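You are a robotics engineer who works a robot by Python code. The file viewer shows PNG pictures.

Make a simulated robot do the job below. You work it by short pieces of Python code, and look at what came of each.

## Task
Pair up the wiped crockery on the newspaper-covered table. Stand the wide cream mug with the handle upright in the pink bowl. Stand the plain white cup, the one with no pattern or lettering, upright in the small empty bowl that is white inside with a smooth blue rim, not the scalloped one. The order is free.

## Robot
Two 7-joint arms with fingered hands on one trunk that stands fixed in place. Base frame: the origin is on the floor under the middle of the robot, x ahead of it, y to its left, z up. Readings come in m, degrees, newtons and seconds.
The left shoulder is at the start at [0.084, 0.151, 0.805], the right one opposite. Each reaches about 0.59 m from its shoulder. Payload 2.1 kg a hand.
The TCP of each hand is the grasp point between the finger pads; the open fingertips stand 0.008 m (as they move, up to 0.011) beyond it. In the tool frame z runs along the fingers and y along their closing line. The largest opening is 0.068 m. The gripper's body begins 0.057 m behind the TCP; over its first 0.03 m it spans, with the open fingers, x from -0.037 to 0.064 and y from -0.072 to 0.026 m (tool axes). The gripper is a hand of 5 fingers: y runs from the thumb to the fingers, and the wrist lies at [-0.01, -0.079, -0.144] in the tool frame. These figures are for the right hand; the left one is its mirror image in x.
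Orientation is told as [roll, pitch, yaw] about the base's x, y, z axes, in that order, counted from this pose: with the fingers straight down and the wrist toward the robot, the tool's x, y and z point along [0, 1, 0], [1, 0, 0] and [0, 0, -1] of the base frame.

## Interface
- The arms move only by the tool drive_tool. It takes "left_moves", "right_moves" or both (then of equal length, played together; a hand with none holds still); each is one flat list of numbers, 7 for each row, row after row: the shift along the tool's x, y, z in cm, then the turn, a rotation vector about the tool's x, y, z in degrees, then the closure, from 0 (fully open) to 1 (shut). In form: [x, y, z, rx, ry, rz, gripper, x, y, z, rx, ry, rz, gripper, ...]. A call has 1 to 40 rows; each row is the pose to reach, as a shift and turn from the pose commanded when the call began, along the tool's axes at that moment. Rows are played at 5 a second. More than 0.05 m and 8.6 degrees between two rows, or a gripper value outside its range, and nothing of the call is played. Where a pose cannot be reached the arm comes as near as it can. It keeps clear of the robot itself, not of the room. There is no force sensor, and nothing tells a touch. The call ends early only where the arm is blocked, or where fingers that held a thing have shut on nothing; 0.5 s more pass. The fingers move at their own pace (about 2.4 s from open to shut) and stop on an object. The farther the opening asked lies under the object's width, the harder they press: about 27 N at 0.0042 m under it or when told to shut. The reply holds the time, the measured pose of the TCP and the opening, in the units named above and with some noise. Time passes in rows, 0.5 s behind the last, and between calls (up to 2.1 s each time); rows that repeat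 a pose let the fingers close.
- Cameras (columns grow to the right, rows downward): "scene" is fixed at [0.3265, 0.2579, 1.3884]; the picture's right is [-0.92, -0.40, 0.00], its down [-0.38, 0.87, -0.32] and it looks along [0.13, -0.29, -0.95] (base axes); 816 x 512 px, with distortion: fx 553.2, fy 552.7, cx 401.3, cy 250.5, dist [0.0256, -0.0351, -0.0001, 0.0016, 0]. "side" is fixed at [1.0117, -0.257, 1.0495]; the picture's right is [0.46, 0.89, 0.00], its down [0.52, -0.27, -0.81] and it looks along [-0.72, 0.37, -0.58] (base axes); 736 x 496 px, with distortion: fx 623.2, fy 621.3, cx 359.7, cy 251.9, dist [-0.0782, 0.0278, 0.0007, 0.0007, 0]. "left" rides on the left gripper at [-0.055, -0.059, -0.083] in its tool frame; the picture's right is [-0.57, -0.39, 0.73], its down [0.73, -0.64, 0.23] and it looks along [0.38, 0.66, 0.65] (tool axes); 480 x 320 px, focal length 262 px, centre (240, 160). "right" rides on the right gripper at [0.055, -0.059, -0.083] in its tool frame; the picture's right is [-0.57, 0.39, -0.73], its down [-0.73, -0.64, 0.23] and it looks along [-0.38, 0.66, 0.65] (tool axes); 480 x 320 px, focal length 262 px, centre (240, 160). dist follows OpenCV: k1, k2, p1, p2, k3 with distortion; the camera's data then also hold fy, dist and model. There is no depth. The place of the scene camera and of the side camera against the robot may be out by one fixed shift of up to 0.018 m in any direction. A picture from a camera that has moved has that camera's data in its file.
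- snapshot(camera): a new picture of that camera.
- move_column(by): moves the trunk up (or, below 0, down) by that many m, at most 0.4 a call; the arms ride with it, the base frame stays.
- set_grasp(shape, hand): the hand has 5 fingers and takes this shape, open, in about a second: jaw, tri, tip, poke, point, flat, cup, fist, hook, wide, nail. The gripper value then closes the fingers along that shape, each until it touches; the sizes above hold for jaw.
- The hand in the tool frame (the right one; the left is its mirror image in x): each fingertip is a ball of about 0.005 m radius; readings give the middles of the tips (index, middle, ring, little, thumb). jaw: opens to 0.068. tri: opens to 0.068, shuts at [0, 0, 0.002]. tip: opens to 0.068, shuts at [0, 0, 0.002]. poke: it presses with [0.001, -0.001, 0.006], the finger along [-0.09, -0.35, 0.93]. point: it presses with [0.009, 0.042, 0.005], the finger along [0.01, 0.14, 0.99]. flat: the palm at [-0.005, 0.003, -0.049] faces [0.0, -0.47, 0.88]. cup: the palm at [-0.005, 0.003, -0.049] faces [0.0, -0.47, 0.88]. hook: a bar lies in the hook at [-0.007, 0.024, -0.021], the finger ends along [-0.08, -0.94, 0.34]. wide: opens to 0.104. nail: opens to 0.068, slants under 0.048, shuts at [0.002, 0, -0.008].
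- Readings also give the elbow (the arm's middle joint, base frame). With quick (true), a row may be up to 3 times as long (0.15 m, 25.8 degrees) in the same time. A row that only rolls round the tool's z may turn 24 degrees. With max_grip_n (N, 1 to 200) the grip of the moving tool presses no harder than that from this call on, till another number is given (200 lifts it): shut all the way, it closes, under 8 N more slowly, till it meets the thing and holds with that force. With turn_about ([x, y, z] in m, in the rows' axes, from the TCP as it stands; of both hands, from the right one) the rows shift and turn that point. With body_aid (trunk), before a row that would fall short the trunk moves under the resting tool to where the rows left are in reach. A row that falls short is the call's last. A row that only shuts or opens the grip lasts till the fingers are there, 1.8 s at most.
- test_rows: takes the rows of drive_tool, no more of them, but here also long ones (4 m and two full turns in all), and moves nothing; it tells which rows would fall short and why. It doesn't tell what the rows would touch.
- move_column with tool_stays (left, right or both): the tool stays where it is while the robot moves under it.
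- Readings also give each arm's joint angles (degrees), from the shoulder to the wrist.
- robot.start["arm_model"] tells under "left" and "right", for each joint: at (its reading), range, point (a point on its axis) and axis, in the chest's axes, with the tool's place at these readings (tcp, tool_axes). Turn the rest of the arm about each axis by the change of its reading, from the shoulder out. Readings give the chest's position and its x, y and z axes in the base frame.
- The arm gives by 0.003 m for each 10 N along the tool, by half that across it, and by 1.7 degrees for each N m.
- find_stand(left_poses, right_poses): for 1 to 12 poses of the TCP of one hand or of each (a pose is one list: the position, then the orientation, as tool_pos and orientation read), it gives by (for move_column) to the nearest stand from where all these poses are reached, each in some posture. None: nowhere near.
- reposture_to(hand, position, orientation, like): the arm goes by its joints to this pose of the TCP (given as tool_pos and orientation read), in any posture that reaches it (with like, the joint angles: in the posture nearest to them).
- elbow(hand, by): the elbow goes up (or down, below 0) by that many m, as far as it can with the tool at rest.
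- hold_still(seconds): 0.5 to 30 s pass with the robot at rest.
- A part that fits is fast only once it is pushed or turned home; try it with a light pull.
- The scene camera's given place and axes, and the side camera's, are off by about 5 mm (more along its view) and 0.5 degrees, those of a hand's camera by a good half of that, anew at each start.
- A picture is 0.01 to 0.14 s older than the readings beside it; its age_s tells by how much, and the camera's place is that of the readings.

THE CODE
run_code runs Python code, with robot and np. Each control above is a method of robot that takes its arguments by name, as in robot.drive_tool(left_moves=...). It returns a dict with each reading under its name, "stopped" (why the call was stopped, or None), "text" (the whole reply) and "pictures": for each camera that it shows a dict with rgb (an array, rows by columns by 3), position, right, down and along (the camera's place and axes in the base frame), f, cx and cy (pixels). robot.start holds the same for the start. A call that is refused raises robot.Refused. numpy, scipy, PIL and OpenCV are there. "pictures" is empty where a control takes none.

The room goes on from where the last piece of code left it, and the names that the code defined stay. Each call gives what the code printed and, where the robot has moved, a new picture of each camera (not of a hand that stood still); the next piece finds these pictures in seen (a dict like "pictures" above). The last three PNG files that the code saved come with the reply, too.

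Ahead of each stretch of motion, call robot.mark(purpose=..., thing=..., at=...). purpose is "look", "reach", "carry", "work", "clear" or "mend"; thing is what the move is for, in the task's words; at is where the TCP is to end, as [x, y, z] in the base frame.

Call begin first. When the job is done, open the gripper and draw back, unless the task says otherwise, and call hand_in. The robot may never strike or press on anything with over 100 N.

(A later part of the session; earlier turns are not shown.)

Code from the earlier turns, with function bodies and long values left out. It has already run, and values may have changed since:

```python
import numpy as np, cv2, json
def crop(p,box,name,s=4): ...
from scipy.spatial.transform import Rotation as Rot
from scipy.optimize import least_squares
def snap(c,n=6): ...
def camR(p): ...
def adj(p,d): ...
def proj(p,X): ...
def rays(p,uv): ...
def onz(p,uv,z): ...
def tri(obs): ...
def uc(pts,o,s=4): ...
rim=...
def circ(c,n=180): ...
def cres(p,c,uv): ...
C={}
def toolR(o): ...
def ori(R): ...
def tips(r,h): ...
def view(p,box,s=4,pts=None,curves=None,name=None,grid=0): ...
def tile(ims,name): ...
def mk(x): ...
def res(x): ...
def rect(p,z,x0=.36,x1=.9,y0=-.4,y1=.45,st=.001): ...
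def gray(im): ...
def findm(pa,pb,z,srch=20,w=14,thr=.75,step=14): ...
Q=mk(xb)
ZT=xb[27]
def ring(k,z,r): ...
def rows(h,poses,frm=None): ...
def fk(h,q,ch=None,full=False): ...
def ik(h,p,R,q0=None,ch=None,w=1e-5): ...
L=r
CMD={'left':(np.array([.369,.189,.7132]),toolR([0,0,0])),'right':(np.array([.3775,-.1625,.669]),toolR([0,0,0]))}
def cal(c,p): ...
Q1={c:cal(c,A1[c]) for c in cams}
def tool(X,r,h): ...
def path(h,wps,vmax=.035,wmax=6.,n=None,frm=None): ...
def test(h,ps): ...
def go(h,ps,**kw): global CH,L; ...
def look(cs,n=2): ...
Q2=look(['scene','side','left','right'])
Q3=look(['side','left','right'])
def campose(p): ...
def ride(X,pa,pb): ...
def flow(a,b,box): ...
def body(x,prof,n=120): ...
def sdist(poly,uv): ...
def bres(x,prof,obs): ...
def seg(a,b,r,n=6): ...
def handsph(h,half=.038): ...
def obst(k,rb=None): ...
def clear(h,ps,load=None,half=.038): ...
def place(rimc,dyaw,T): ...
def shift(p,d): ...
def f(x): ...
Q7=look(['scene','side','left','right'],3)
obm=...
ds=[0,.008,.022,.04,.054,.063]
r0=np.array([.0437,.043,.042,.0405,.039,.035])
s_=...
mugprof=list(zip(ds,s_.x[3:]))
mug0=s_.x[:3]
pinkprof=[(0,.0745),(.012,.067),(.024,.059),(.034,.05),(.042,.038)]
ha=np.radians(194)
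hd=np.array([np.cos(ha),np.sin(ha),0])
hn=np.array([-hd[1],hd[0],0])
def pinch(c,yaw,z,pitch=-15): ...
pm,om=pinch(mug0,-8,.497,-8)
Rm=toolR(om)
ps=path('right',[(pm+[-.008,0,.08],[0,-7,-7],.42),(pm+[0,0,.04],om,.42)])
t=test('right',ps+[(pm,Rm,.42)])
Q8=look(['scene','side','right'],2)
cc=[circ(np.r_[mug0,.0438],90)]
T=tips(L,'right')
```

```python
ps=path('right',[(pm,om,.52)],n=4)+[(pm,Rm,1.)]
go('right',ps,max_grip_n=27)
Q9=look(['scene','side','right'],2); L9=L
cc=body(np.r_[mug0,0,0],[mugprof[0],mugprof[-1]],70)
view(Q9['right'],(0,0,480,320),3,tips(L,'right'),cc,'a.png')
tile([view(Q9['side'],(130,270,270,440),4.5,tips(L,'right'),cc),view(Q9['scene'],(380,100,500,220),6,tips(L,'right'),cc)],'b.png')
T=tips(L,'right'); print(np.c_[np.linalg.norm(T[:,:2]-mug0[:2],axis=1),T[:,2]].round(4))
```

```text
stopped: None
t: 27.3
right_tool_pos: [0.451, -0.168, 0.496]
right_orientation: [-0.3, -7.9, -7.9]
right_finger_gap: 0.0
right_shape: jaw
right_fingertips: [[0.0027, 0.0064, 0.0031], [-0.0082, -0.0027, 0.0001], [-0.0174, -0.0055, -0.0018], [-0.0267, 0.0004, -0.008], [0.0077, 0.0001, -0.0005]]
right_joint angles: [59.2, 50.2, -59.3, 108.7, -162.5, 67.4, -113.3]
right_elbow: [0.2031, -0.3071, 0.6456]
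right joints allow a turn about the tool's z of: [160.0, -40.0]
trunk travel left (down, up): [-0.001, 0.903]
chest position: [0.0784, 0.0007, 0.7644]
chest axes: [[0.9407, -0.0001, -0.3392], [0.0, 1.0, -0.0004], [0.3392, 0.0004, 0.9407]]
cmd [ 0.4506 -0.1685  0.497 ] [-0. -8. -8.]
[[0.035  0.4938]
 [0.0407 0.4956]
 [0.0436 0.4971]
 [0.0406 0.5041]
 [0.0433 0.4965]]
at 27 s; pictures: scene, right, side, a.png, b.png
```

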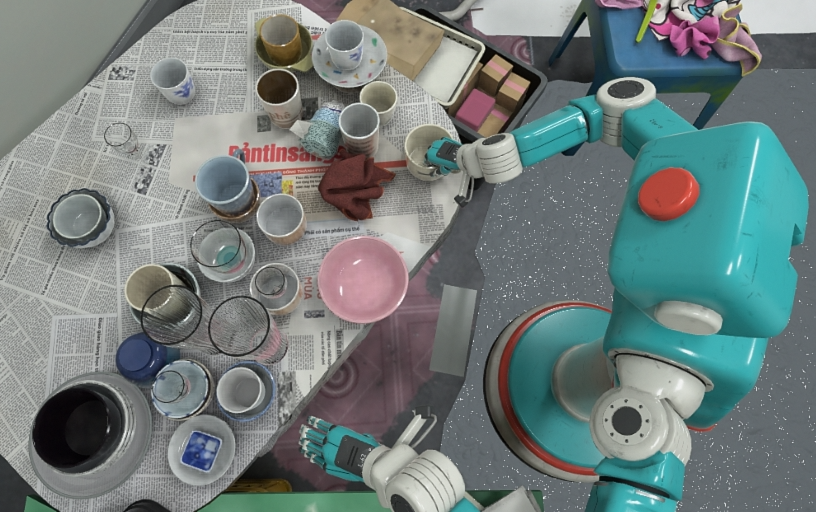

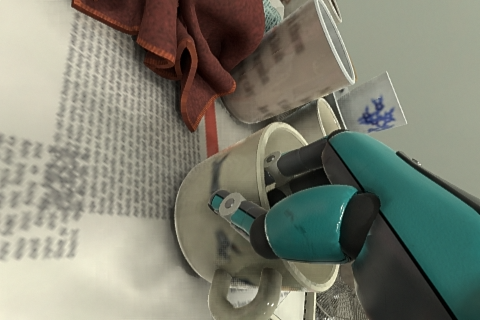

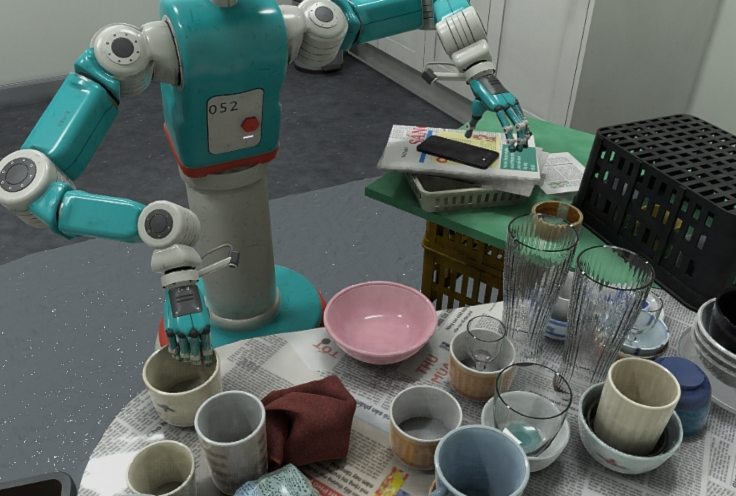

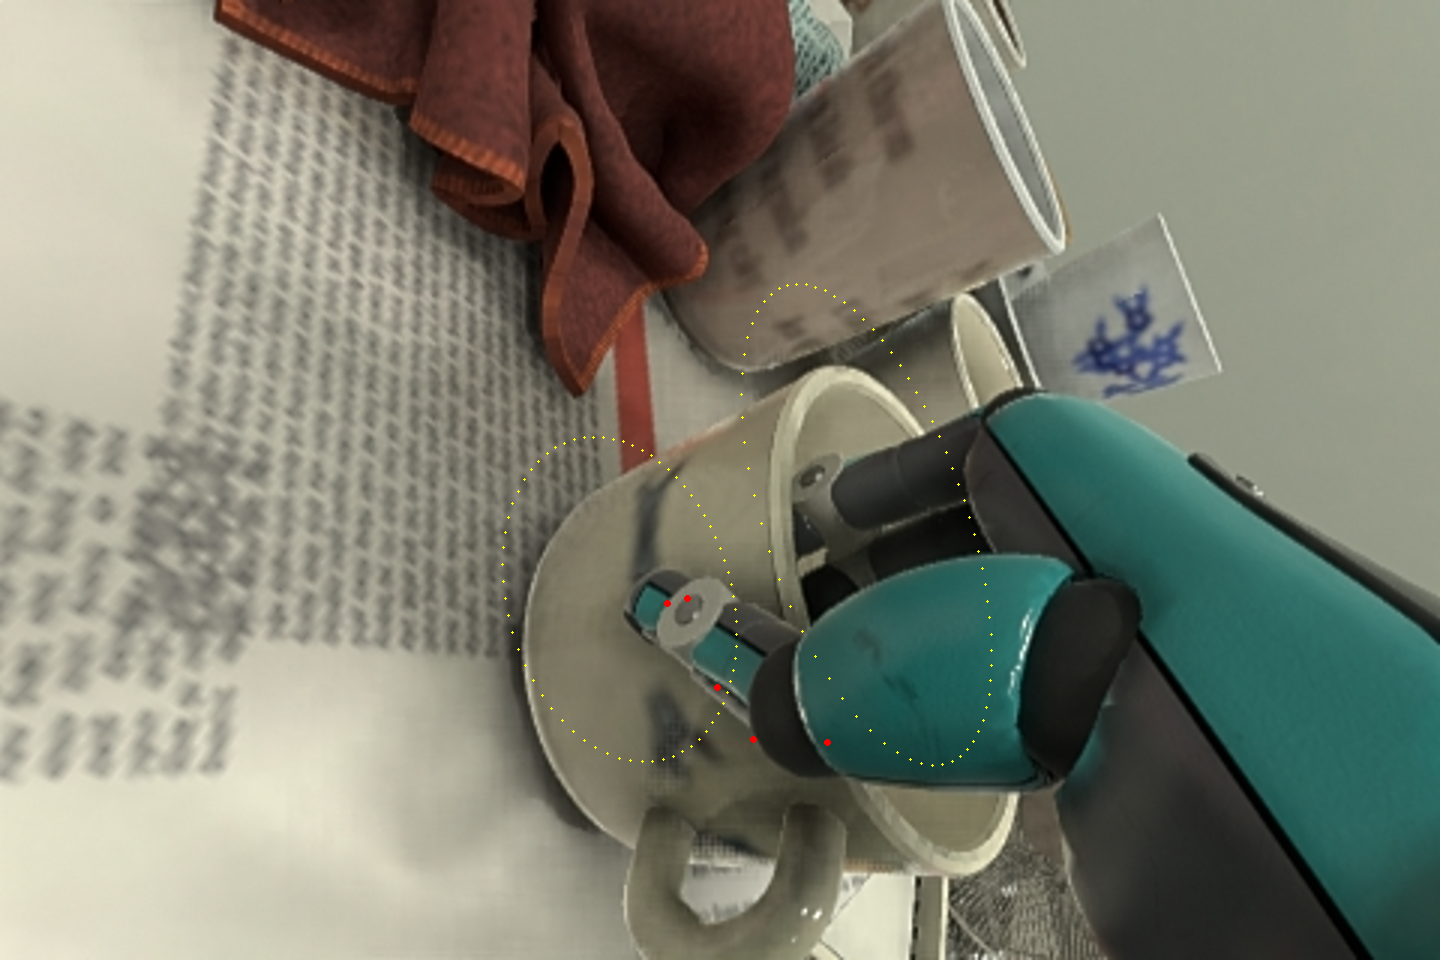

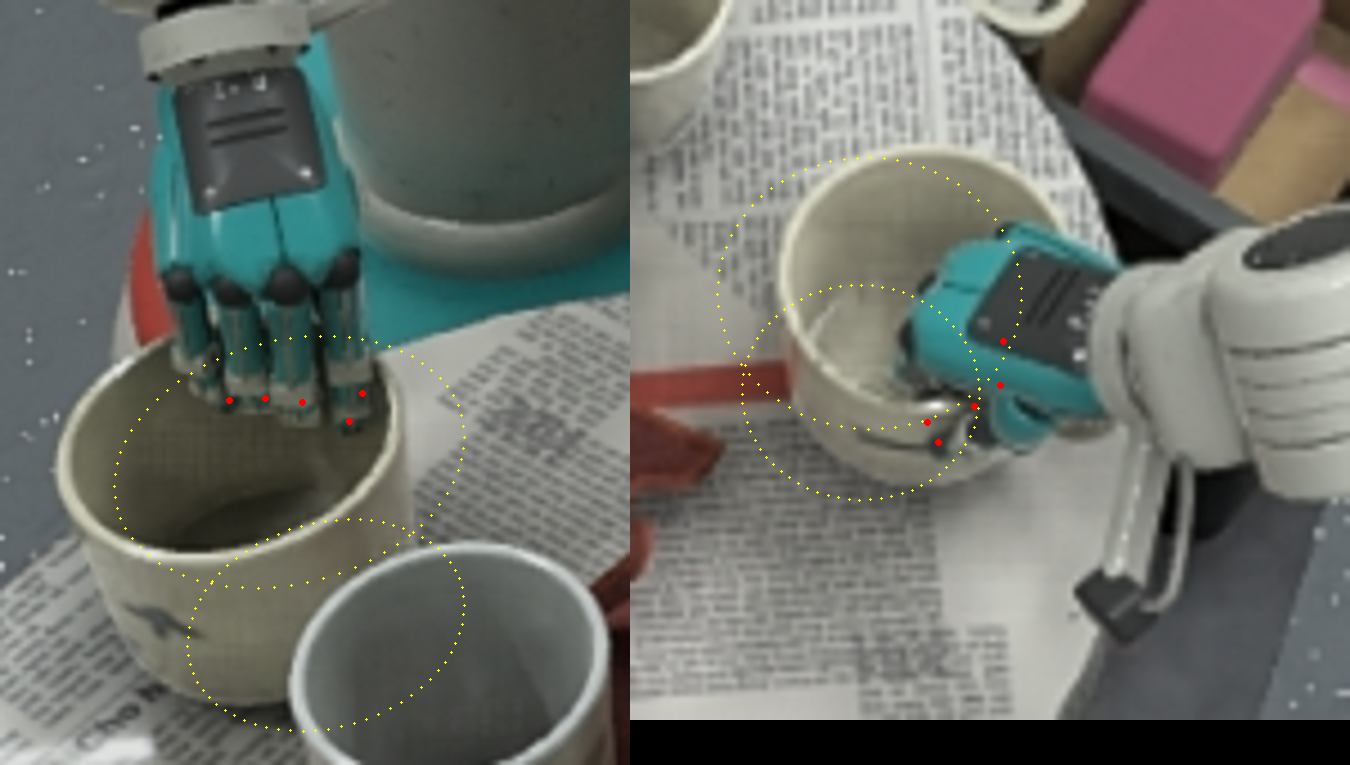

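```python
ob=[(Q9['right'],'rim',uc([(835,365),(769,480),(790,610),(900,402),(960,876),(1018,810),(880,828)],(0,0),3)),
(Q9['right'],'sil',uc([(522,650),(545,540),(610,485),(720,430),(560,780),(620,842),(900,873)],(0,0),3)),
(Q9['side'],'rim',uc([(55,462),(195,565),(404,425),(110,372),(100,540),(330,522)],(130,270),4.5)),
(Q9['side'],'sil',uc([(120,635),(180,692),(250,705),(412,490)],(130,270),4.5)),
(Q9['scene'],'rim',uc([(148,275),(300,144),(290,416),(195,185),(410,195)],(380,100),6))]
s_=least_squares(lambda x:bres(x,mugprof,ob),np.r_[mug0+[-.012,-.012,0],0,0],x_scale=.01); xm9=s_.x; print(xm9[:3].round(4),np.degrees(xm9[3:]).round(1),s_.fun.round(1))
def bear(x,L):
    R=Rot.from_rotvec([x[3],x[4],0]).as_matrix(); T=(tips(L,'right')-x[:3])@R
    for t in T: print('r %.4f ang %.0f z %.4f'%(np.linalg.norm(t[:2]),np.degrees(np.arctan2(t[1],t[0]))%360,t[2]))
bear(xm9,L)
Q9b=look(['scene','side','right','left'],3)
print(flow(Q9['right'],Q9b['right'],(172,140,270,290)))
print(robot.test_rows(right_moves=[0,0,0,0,0,0,1])['text'],tips(L,'right').round(3))
view(Q9b['right'],(160,110,360,320),5,None,body(xm9,[mugprof[0],mugprof[2]],70),'a.png')
view(Q9b['side'],(135,320,235,430),9,None,None,'b.png')
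```

```text
[ 0.4736 -0.1974  0.5174] [-0.2 -0.2] [ 0.6  1.5 -1.   0.2 -0.8  0.5  0.7 -0.2  2.5 -0.1 -2.4 -0.8  0.9 -1.3
  1.1  0.2 -0.8  0.3  0.5 -1.   0.3 -0.3 -0.8 -1.  -0.7 -0.2  0.4 -1.3
 -0.4]
r 0.0349 ang 117 z -0.0235
r 0.0343 ang 141 z -0.0217
r 0.0334 ang 157 z -0.0201
r 0.0272 ang 173 z -0.0132
r 0.0430 ang 120 z -0.0208
(array([-0.02, -0.03]), 0.999)
every row is in reach
right fingertips at the last pose, as now bent (base frame): [[0.457, -0.167, 0.494], [0.447, -0.176, 0.495], [0.443, -0.185, 0.498], [0.445, -0.195, 0.504], [0.451, -0.162, 0.496]] [[ 0.458 -0.166  0.494]
 [ 0.447 -0.176  0.496]
 [ 0.443 -0.184  0.497]
 [ 0.447 -0.194  0.504]
 [ 0.452 -0.16   0.496]]
at 27 s; pictures: scene, side, a.png, b.png
```

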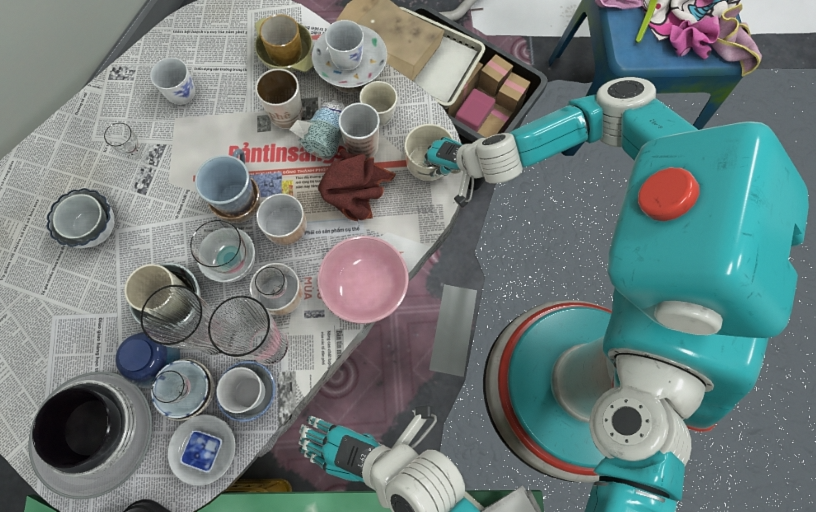

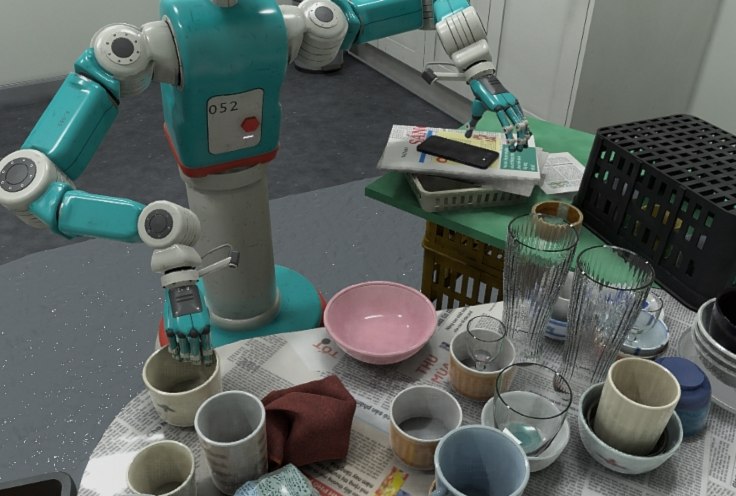

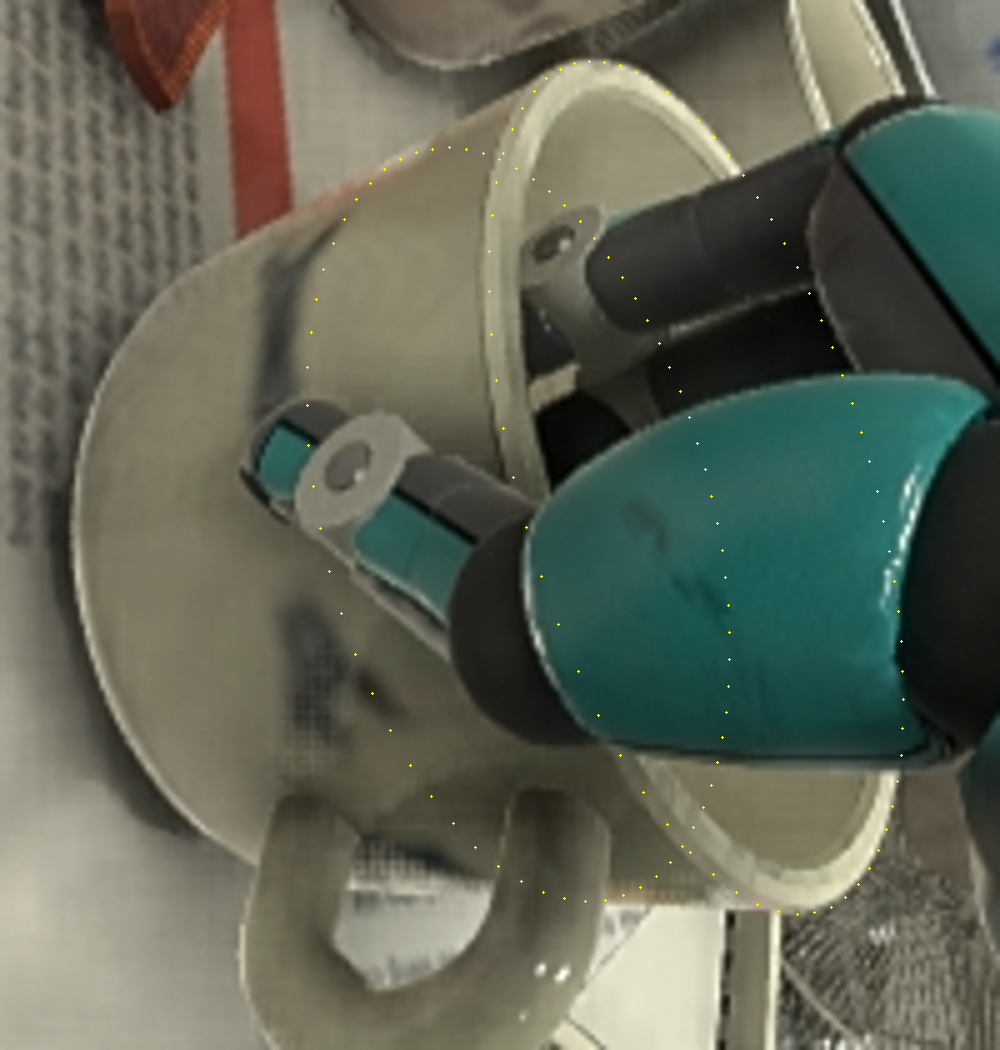

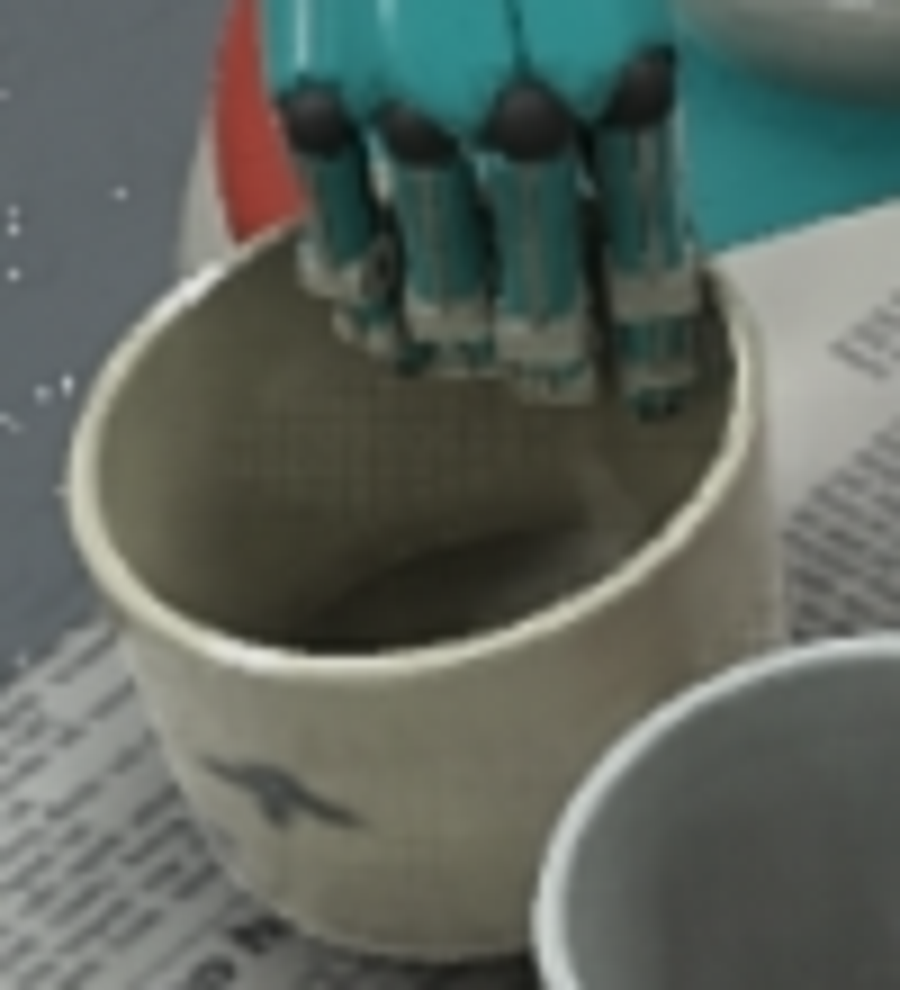

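```python
robot.mark(purpose='carry',thing='wide cream mug with the handle',at=[0.447,0.076,0.503])
ps=path('right',[(pm+[0,.003,.035],om,1.)],n=6)
t=test('right',ps); assert t.startswith('every'),t
go('right',ps)
Q10=look(['scene','side','right'],2); L10=L
mm=[ride(x,Q9['right'],Q10['right']) for x in body(xm9,[mugprof[0],mugprof[-1]],70)]
view(Q10['right'],(0,0,480,320),3,tips(L,'right'),mm,'a.png')
tile([view(Q10['side'],(120,270,260,440),4.5,None,mm),view(Q10['scene'],(380,100,500,220),6,None,mm)],'b.png')
```

```text
stopped: None
t: 29.0
right_tool_pos: [0.4505, -0.1653, 0.5304]
right_orientation: [-0.2, -7.8, -7.9]
right_finger_gap: 0.0
right_shape: jaw
right_fingertips: [[0.0027, 0.0059, 0.002], [-0.0075, -0.002, 0.0015], [-0.0164, -0.0047, -0.0031], [-0.0269, -0.0004, -0.0079], [0.0077, -0.0008, -0.0004]]
right_joint angles: [63.6, 51.6, -57.3, 113.7, -156.9, 73.8, -115.1]
right_elbow: [0.2102, -0.3063, 0.6583]
right joints allow a turn about the tool's z of: [310.0, -40.0]
trunk travel left (down, up): [-0.001, 0.903]
chest position: [0.0786, 0.0006, 0.7644]
chest axes: [[0.9406, -0.0001, -0.3394], [0.0, 1.0, -0.0002], [0.3394, 0.0002, 0.9406]]
cmd [ 0.4506 -0.1655  0.532 ] [-0. -8. -8.]
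at 29 s; pictures: scene, right, side, a.png, b.png
```

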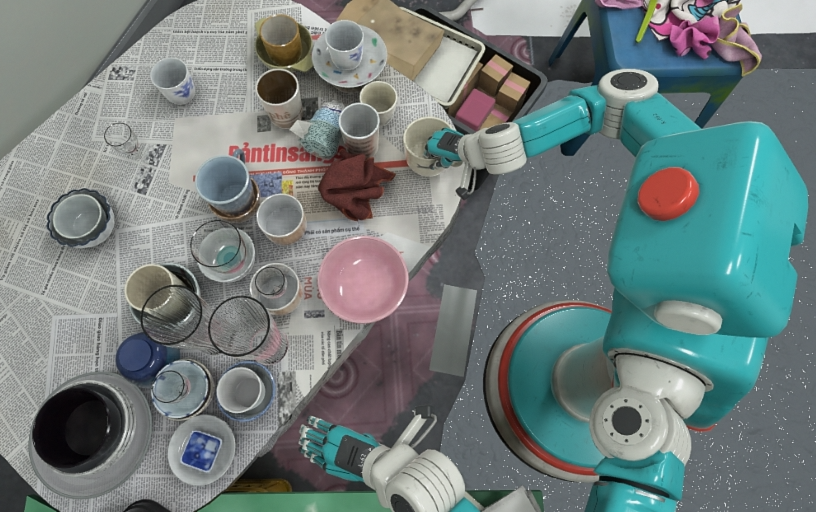

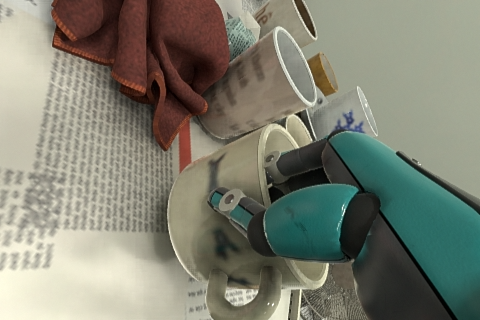

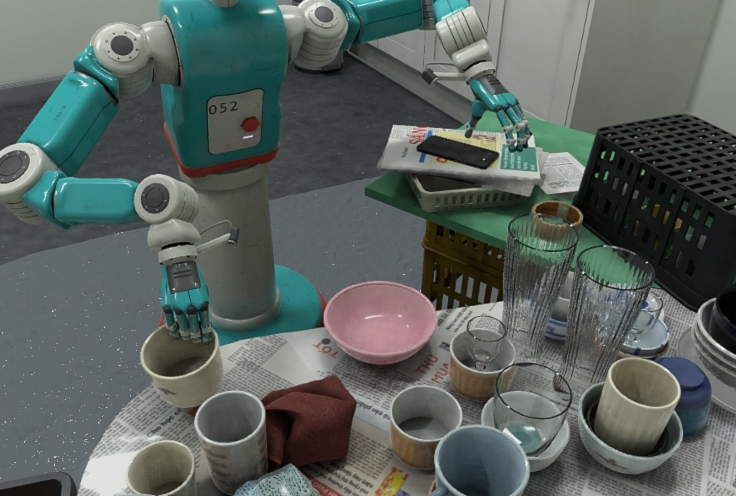

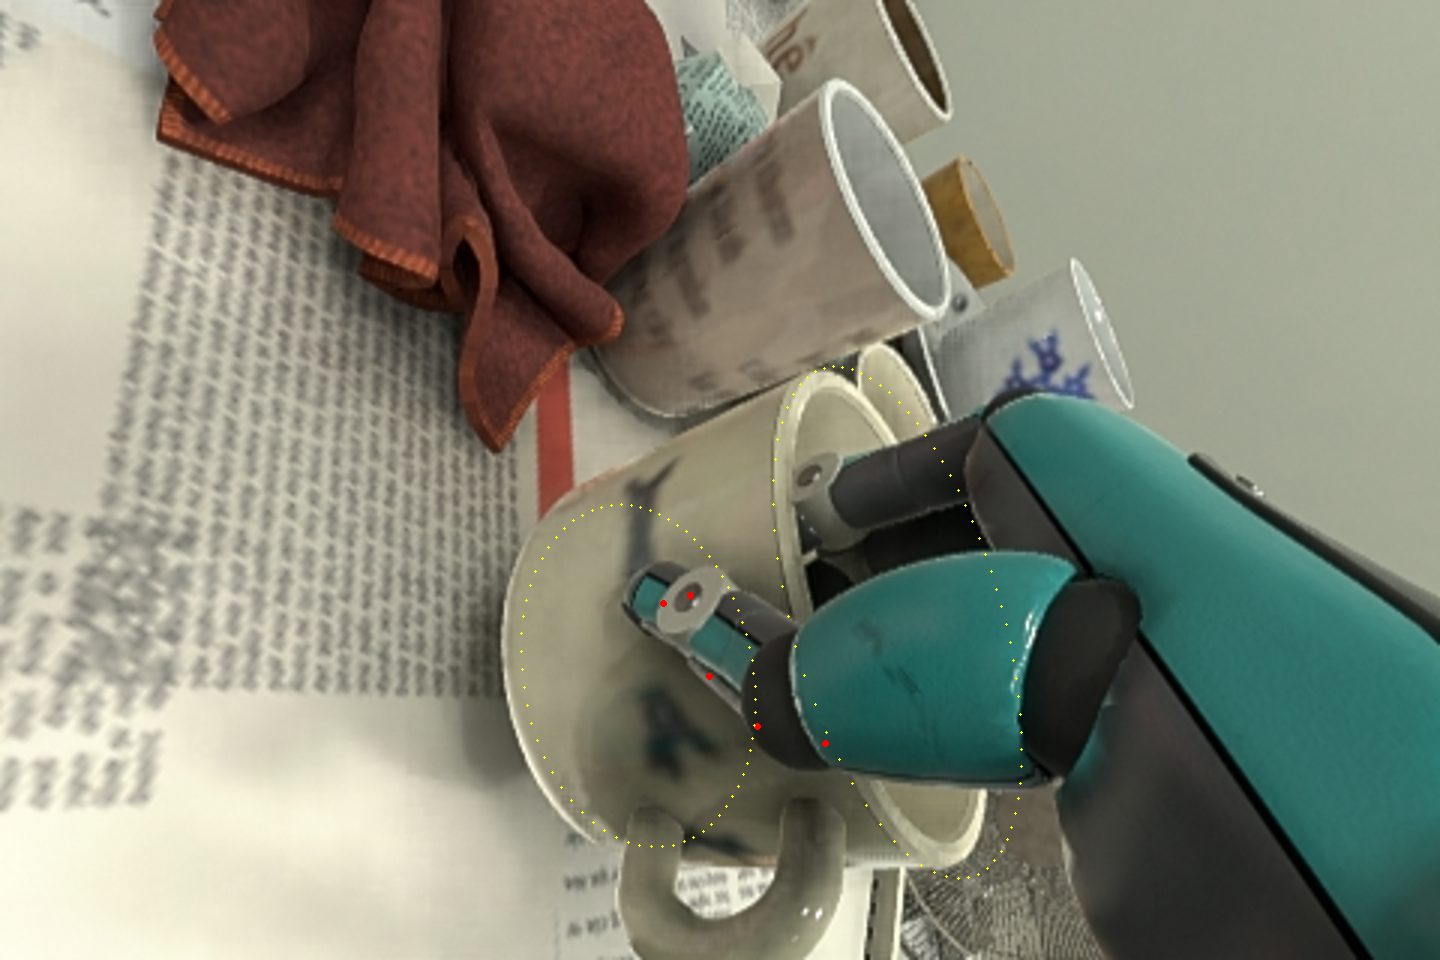

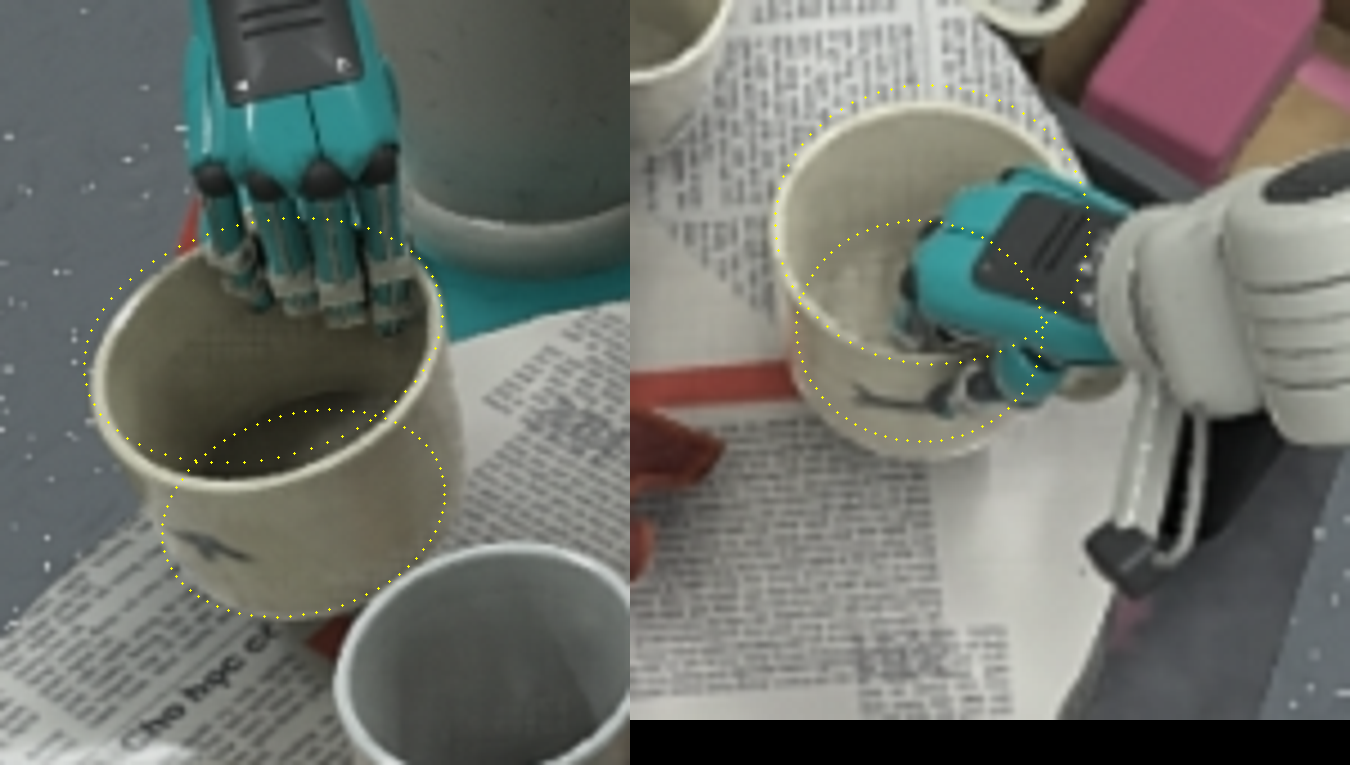

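```python
ob=[(Q10['right'],'rim',uc([(818,370),(771,480),(792,610),(875,412),(940,868),(986,805),(875,825)],(0,0),3)),
(Q10['right'],'sil',uc([(501,640),(525,545),(590,480),(700,428),(540,780),(600,841),(880,868)],(0,0),3)),
(Q10['side'],'rim',uc([(92,380),(225,493),(442,335),(150,280),(135,465),(360,452)],(120,270),4.5)),
(Q10['side'],'sil',uc([(165,555),(225,605),(290,620),(463,460)],(120,270),4.5)),
(Q10['scene'],'rim',uc([(141,235),(298,102),(290,366),(190,142),(405,150)],(380,100),6))]
s_=least_squares(lambda x:bres(x,mugprof,ob),xm9+[0,0,.03,0,0],x_scale=.01); xm=s_.x; print(xm[:3].round(4),np.degrees(xm[3:]).round(1),s_.fun.round(1)); bear(xm,L)
Q10b=look(['right'],3); print(flow(Q10['right'],Q10b['right'],(172,160,270,280)))
Rmug=Rot.from_rotvec([xm[3],xm[4],0]).as_matrix(); pc,Rcm=CMD['right']
mugT=(Rcm.T@(xm[:3]-pc),Rcm.T@Rmug)
ha=np.radians(180); hpts=np.array([[r*np.cos(ha),r*np.sin(ha),z-.0665] for r,z in[(.047,.022),(.056,.026),(.062,.034),(.067,.048)]])@Rmug.T+xm[:3]
loadm=(np.vstack(body(xm,mugprof+[(.0665,.033)],50)+[hpts])-pc)@Rcm
for dy in(15,25,35):
    pp,Rp=place([C['pink'][0],C['pink'][1],.517+.004],dy,mugT); op=ori(Rp)
    ps=path('right',[([.453,-.12,.56],[op[0]*.6,-9.5,-4],1.),([.45,0,.568],[op[0],op[1],op[2]-7],1.),(pp+[0,-.004,.056],op,1.),(pp+[0,0,.035],op,1.)],vmax=.03)
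    q,e=ik('right',pp,Rp,[93,12,-101,92,-155,63,-97])
    print(dy,pp.round(4),op.round(1),q.round(0),len(ps),clear('right',ps,loadm,.01),test('right',ps+[(pp,Rp,1),(pp-[0,0,.005],Rp,1)]).split('\n')[0])
```

```text
[ 0.4746 -0.196   0.5469] [3.9 2.9] [ 0.   0.4 -1.  -1.  -0.3  0.3  1.3 -0.5  0.1  0.5 -1.3 -1.5 -0.2 -0.4
 -0.3  0.6 -0.3  0.3 -0.3  0.2  0.1 -1.  -1.2 -0.4 -0.1 -0.7  0.8 -1.3
 -1.8]
r 0.0354 ang 118 z -0.0207
r 0.0341 ang 139 z -0.0211
r 0.0337 ang 155 z -0.0166
r 0.0290 ang 173 z -0.0104
r 0.0437 ang 122 z -0.0200
(array([ 0.03, -0.02]), 0.999)
15 [0.4498 0.0825 0.5029] [ -3.5 -11.4   7.6] [  96.   -2. -107.   80. -153.   72.  -86.] 14 {('load', 'pink'): (0.0217, 8), ('hand', 'pink'): (0.033, 13)} every row is in reach
25 [0.4463 0.0769 0.5029] [ -3.5 -11.4  17.6] [  93.    5. -104.   86. -157.   66.  -95.] 14 {('load', 'pink'): (0.0218, 8), ('hand', 'pink'): (0.033, 13)} every row is in reach
35 [0.4439 0.0709 0.5029] [ -3.5 -11.4  27.6] [  96.   10. -106.   90. -156.   56. -101.] 14 {('load', 'pink'): (0.022, 8), ('hand', 'pink'): (0.033, 13)} every row is in reach
at 29 s; pictures: scene, side
```

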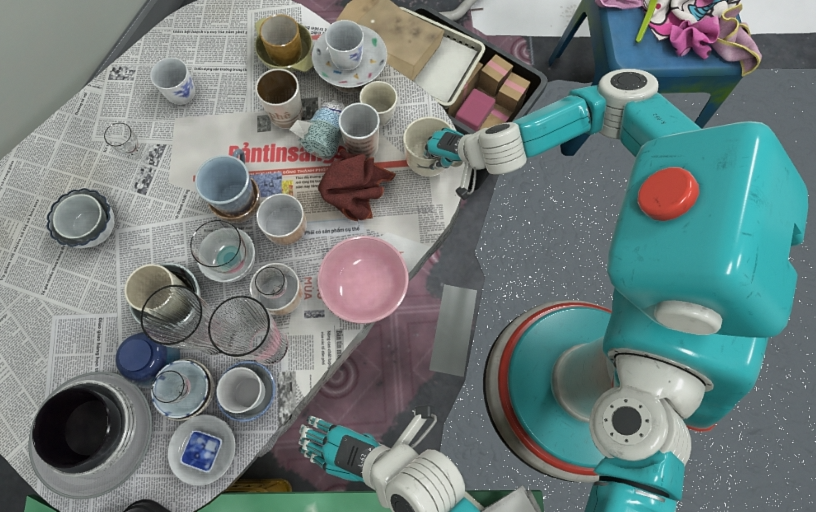

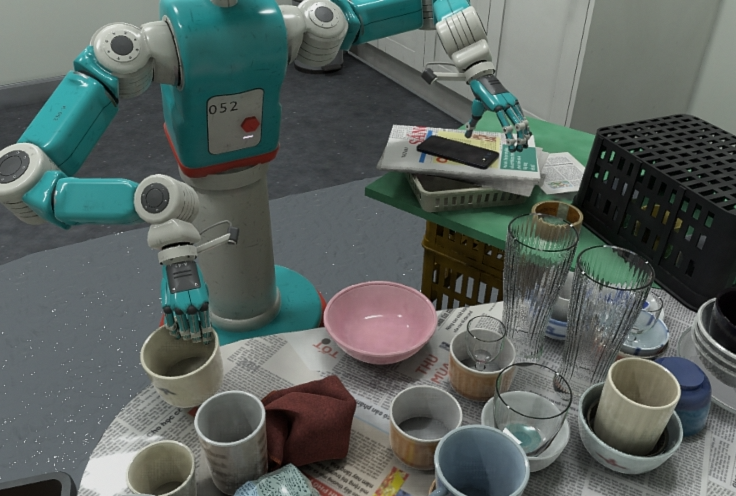

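```python
pp,Rp=place([C['pink'][0],C['pink'][1],.517+.004],25,mugT); op=ori(Rp)
ps=path('right',[([.451,-.12,.56],[op[0]*.6,-9.5,-4],1.),([.449,0,.569],[op[0],op[1],op[2]-7],1.),(pp+[0,-.008,.057],op,1.),(pp+[0,0,.03],op,1.)],vmax=.025)
t=test('right',ps); print(len(ps),clear('right',ps,loadm,.01)); assert t.startswith('every'),t
robot.mark(purpose='carry',thing='wide cream mug with the handle',at=[float(v) for v in pp])
go('right',ps)
Q11=look(['scene','side','right'],2); L11=L
mm=[ride(x,Q10['right'],Q11['right']) for x in body(xm,[mugprof[0],mugprof[-1]],70)]+[circ(C['pink'],120)]
view(Q11['right'],(0,0,480,320),3,None,mm,'a.png')
tile([view(Q11['side'],(310,220,450,380),5,None,mm),view(Q11['scene'],(305,215,425,335),6,None,mm)],'b.png')
print(mm[0].mean(0))
```

```text
17 {('load', 'pink'): (0.0225, 10), ('hand', 'pink'): (0.0308, 16)}
stopped: None
t: 32.8
right_tool_pos: [0.4435, 0.0758, 0.5307]
right_orientation: [-3.5, -11.3, 17.7]
right_finger_gap: 0.0
right_shape: jaw
right_fingertips: [[0.0027, 0.0059, 0.002], [-0.0071, -0.0028, 0.0012], [-0.017, -0.0029, -0.0029], [-0.0269, -0.0004, -0.0079], [0.0077, -0.0008, -0.0004]]
right_joint angles: [90.1, 7.6, -92.7, 91.5, -157.4, 72.8, -103.8]
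right_elbow: [0.2991, -0.1538, 0.6798]
right joints allow a turn about the tool's z of: [70.0, -50.0]
trunk travel left (down, up): [-0.001, 0.903]
chest position: [0.0794, 0.0007, 0.7638]
chest axes: [[0.9404, -0.0003, -0.34], [0.0, 1.0, -0.001], [0.34, 0.001, 0.9404]]
cmd [0.4463 0.0769 0.5329] [ -3.5 -11.4  17.6]
[0.4776254  0.06040478 0.55072442]
at 33 s; pictures: scene, right, side, a.png, b.png
```

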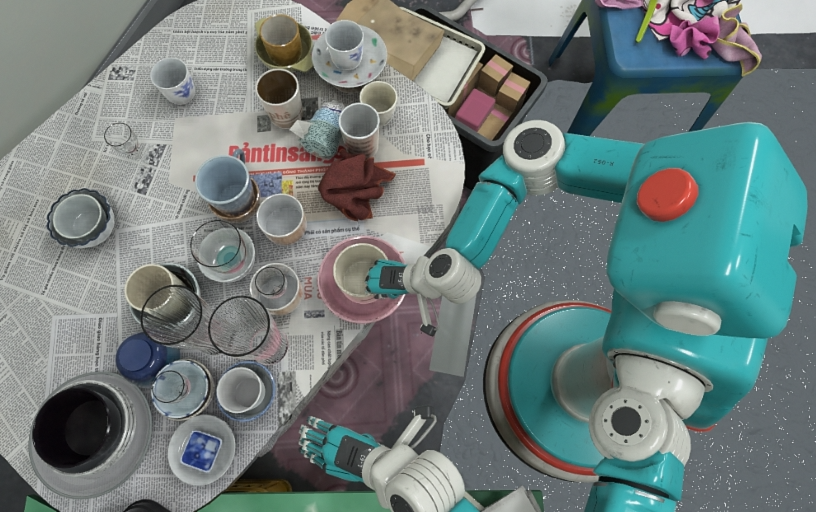

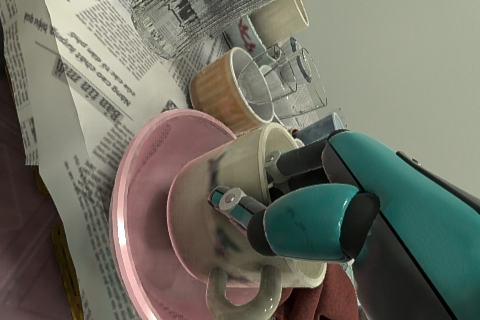

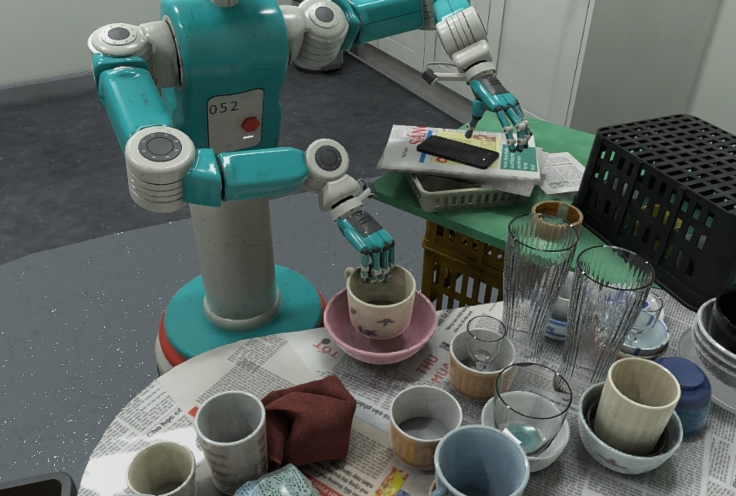

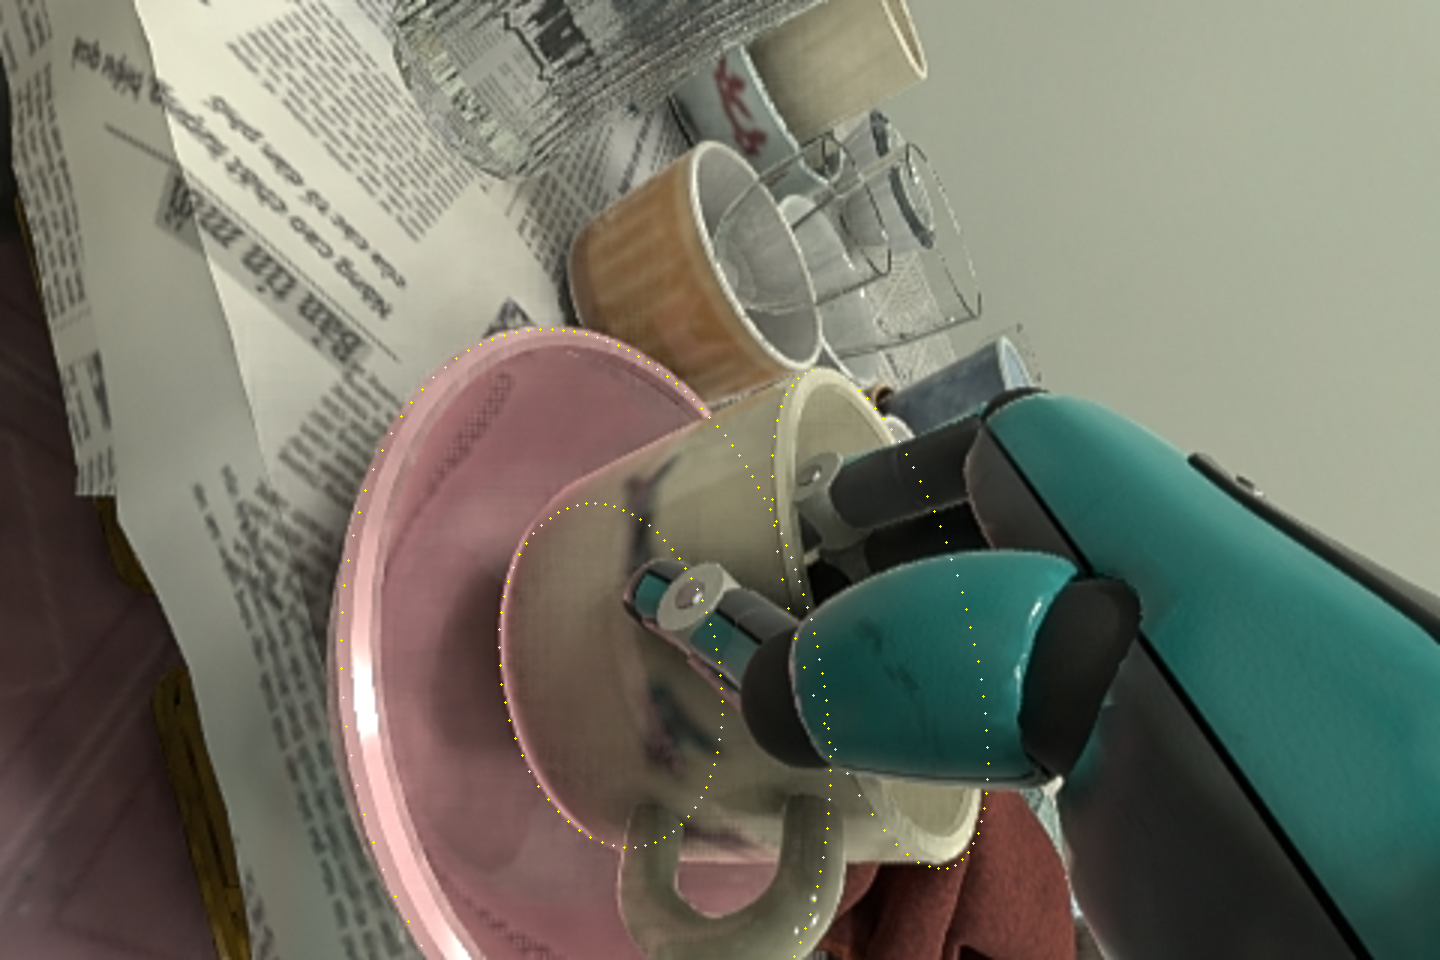

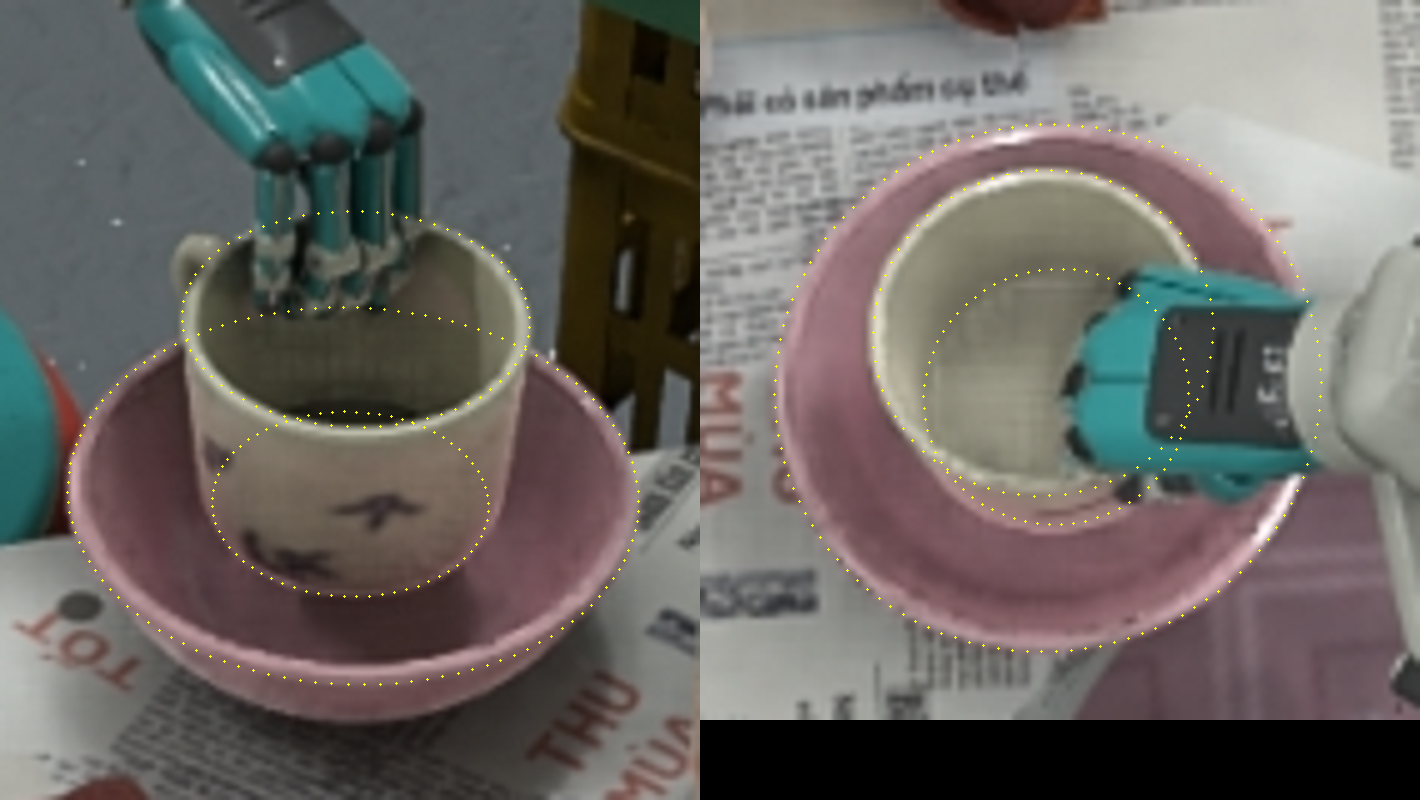

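```python
pp2=CMD['right'][0]+[.002,0,-.029]
ps=path('right',[(pp2,op,1.)],n=6)
t=test('right',ps); assert t.startswith('every'),t
go('right',ps)
Q12=look(['scene','side','right'],2); L12=L
mm=[ride(x,Q10['right'],Q12['right']) for x in body(xm,[mugprof[0],mugprof[-1]],70)]+[circ(C['pink'],120)]
view(Q12['right'],(0,0,480,320),3,None,mm,'a.png')
tile([view(Q12['side'],(310,220,450,380),5,None,mm),view(Q12['scene'],(305,215,425,335),6,None,mm)],'b.png')
print(mm[0].mean(0),flow(Q11['right'],Q12['right'],(290,266,332,292)))
```

```text
stopped: None
t: 34.2
right_tool_pos: [0.4478, 0.079, 0.5027]
right_orientation: [-3.4, -11.2, 17.8]
right_finger_gap: 0.0
right_shape: jaw
right_fingertips: [[0.0027, 0.0059, 0.002], [-0.0065, -0.0034, 0.0005], [-0.0166, -0.0035, -0.0029], [-0.0269, -0.0004, -0.0079], [0.0082, 0.0006, 0.0004]]
right_joint angles: [86.9, 6.1, -95.0, 85.8, -161.0, 68.1, -102.5]
right_elbow: [0.2922, -0.1474, 0.6677]
right joints allow a turn about the tool's z of: [70.0, -50.0]
trunk travel left (down, up): [-0.001, 0.903]
chest position: [0.0792, 0.0007, 0.7638]
chest axes: [[0.9405, -0.0003, -0.3397], [0.0, 1.0, -0.001], [0.3397, 0.001, 0.9405]]
cmd [0.4483 0.0769 0.5039] [ -3.5 -11.4  17.6]
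Traceback (most recent call last):
  File "code35", line 10, in <module>
    print(mm[0].mean(0),flow(Q11['right'],Q12['right'],(290,266,332,292)))
                        ~~~~^^^^^^^^^^^^^^^^^^^^^^^^^^^^^^^^^^^^^^^^^^^^^
  File "code20", line 7, in flow
    cc_,M=cv2.findTransformECC(ga[y0:y1,x0:x1],gb,M,cv2.MOTION_TRANSLATION); return (M[:,2]-[x0,y0]).round(2),round(cc_,3)
          ~~~~~~~~~~~~~~~~~~~~^^^^^^^^^^^^^^^^^^^^^^^^^^^^^^^^^^^^^^^^^^^^^
cv2.error: OpenCV(4.12.0) /io/opencv/modules/video/src/ecc.cpp:589: error: (-7:Iterations do not converge) The algorithm stopped before its convergence. The correlation is going to be minimized. Images may be uncorrelated or non-overlapped in function 'findTransformECC'
at 34 s; pictures: scene, right, side, a.png, b.png
```

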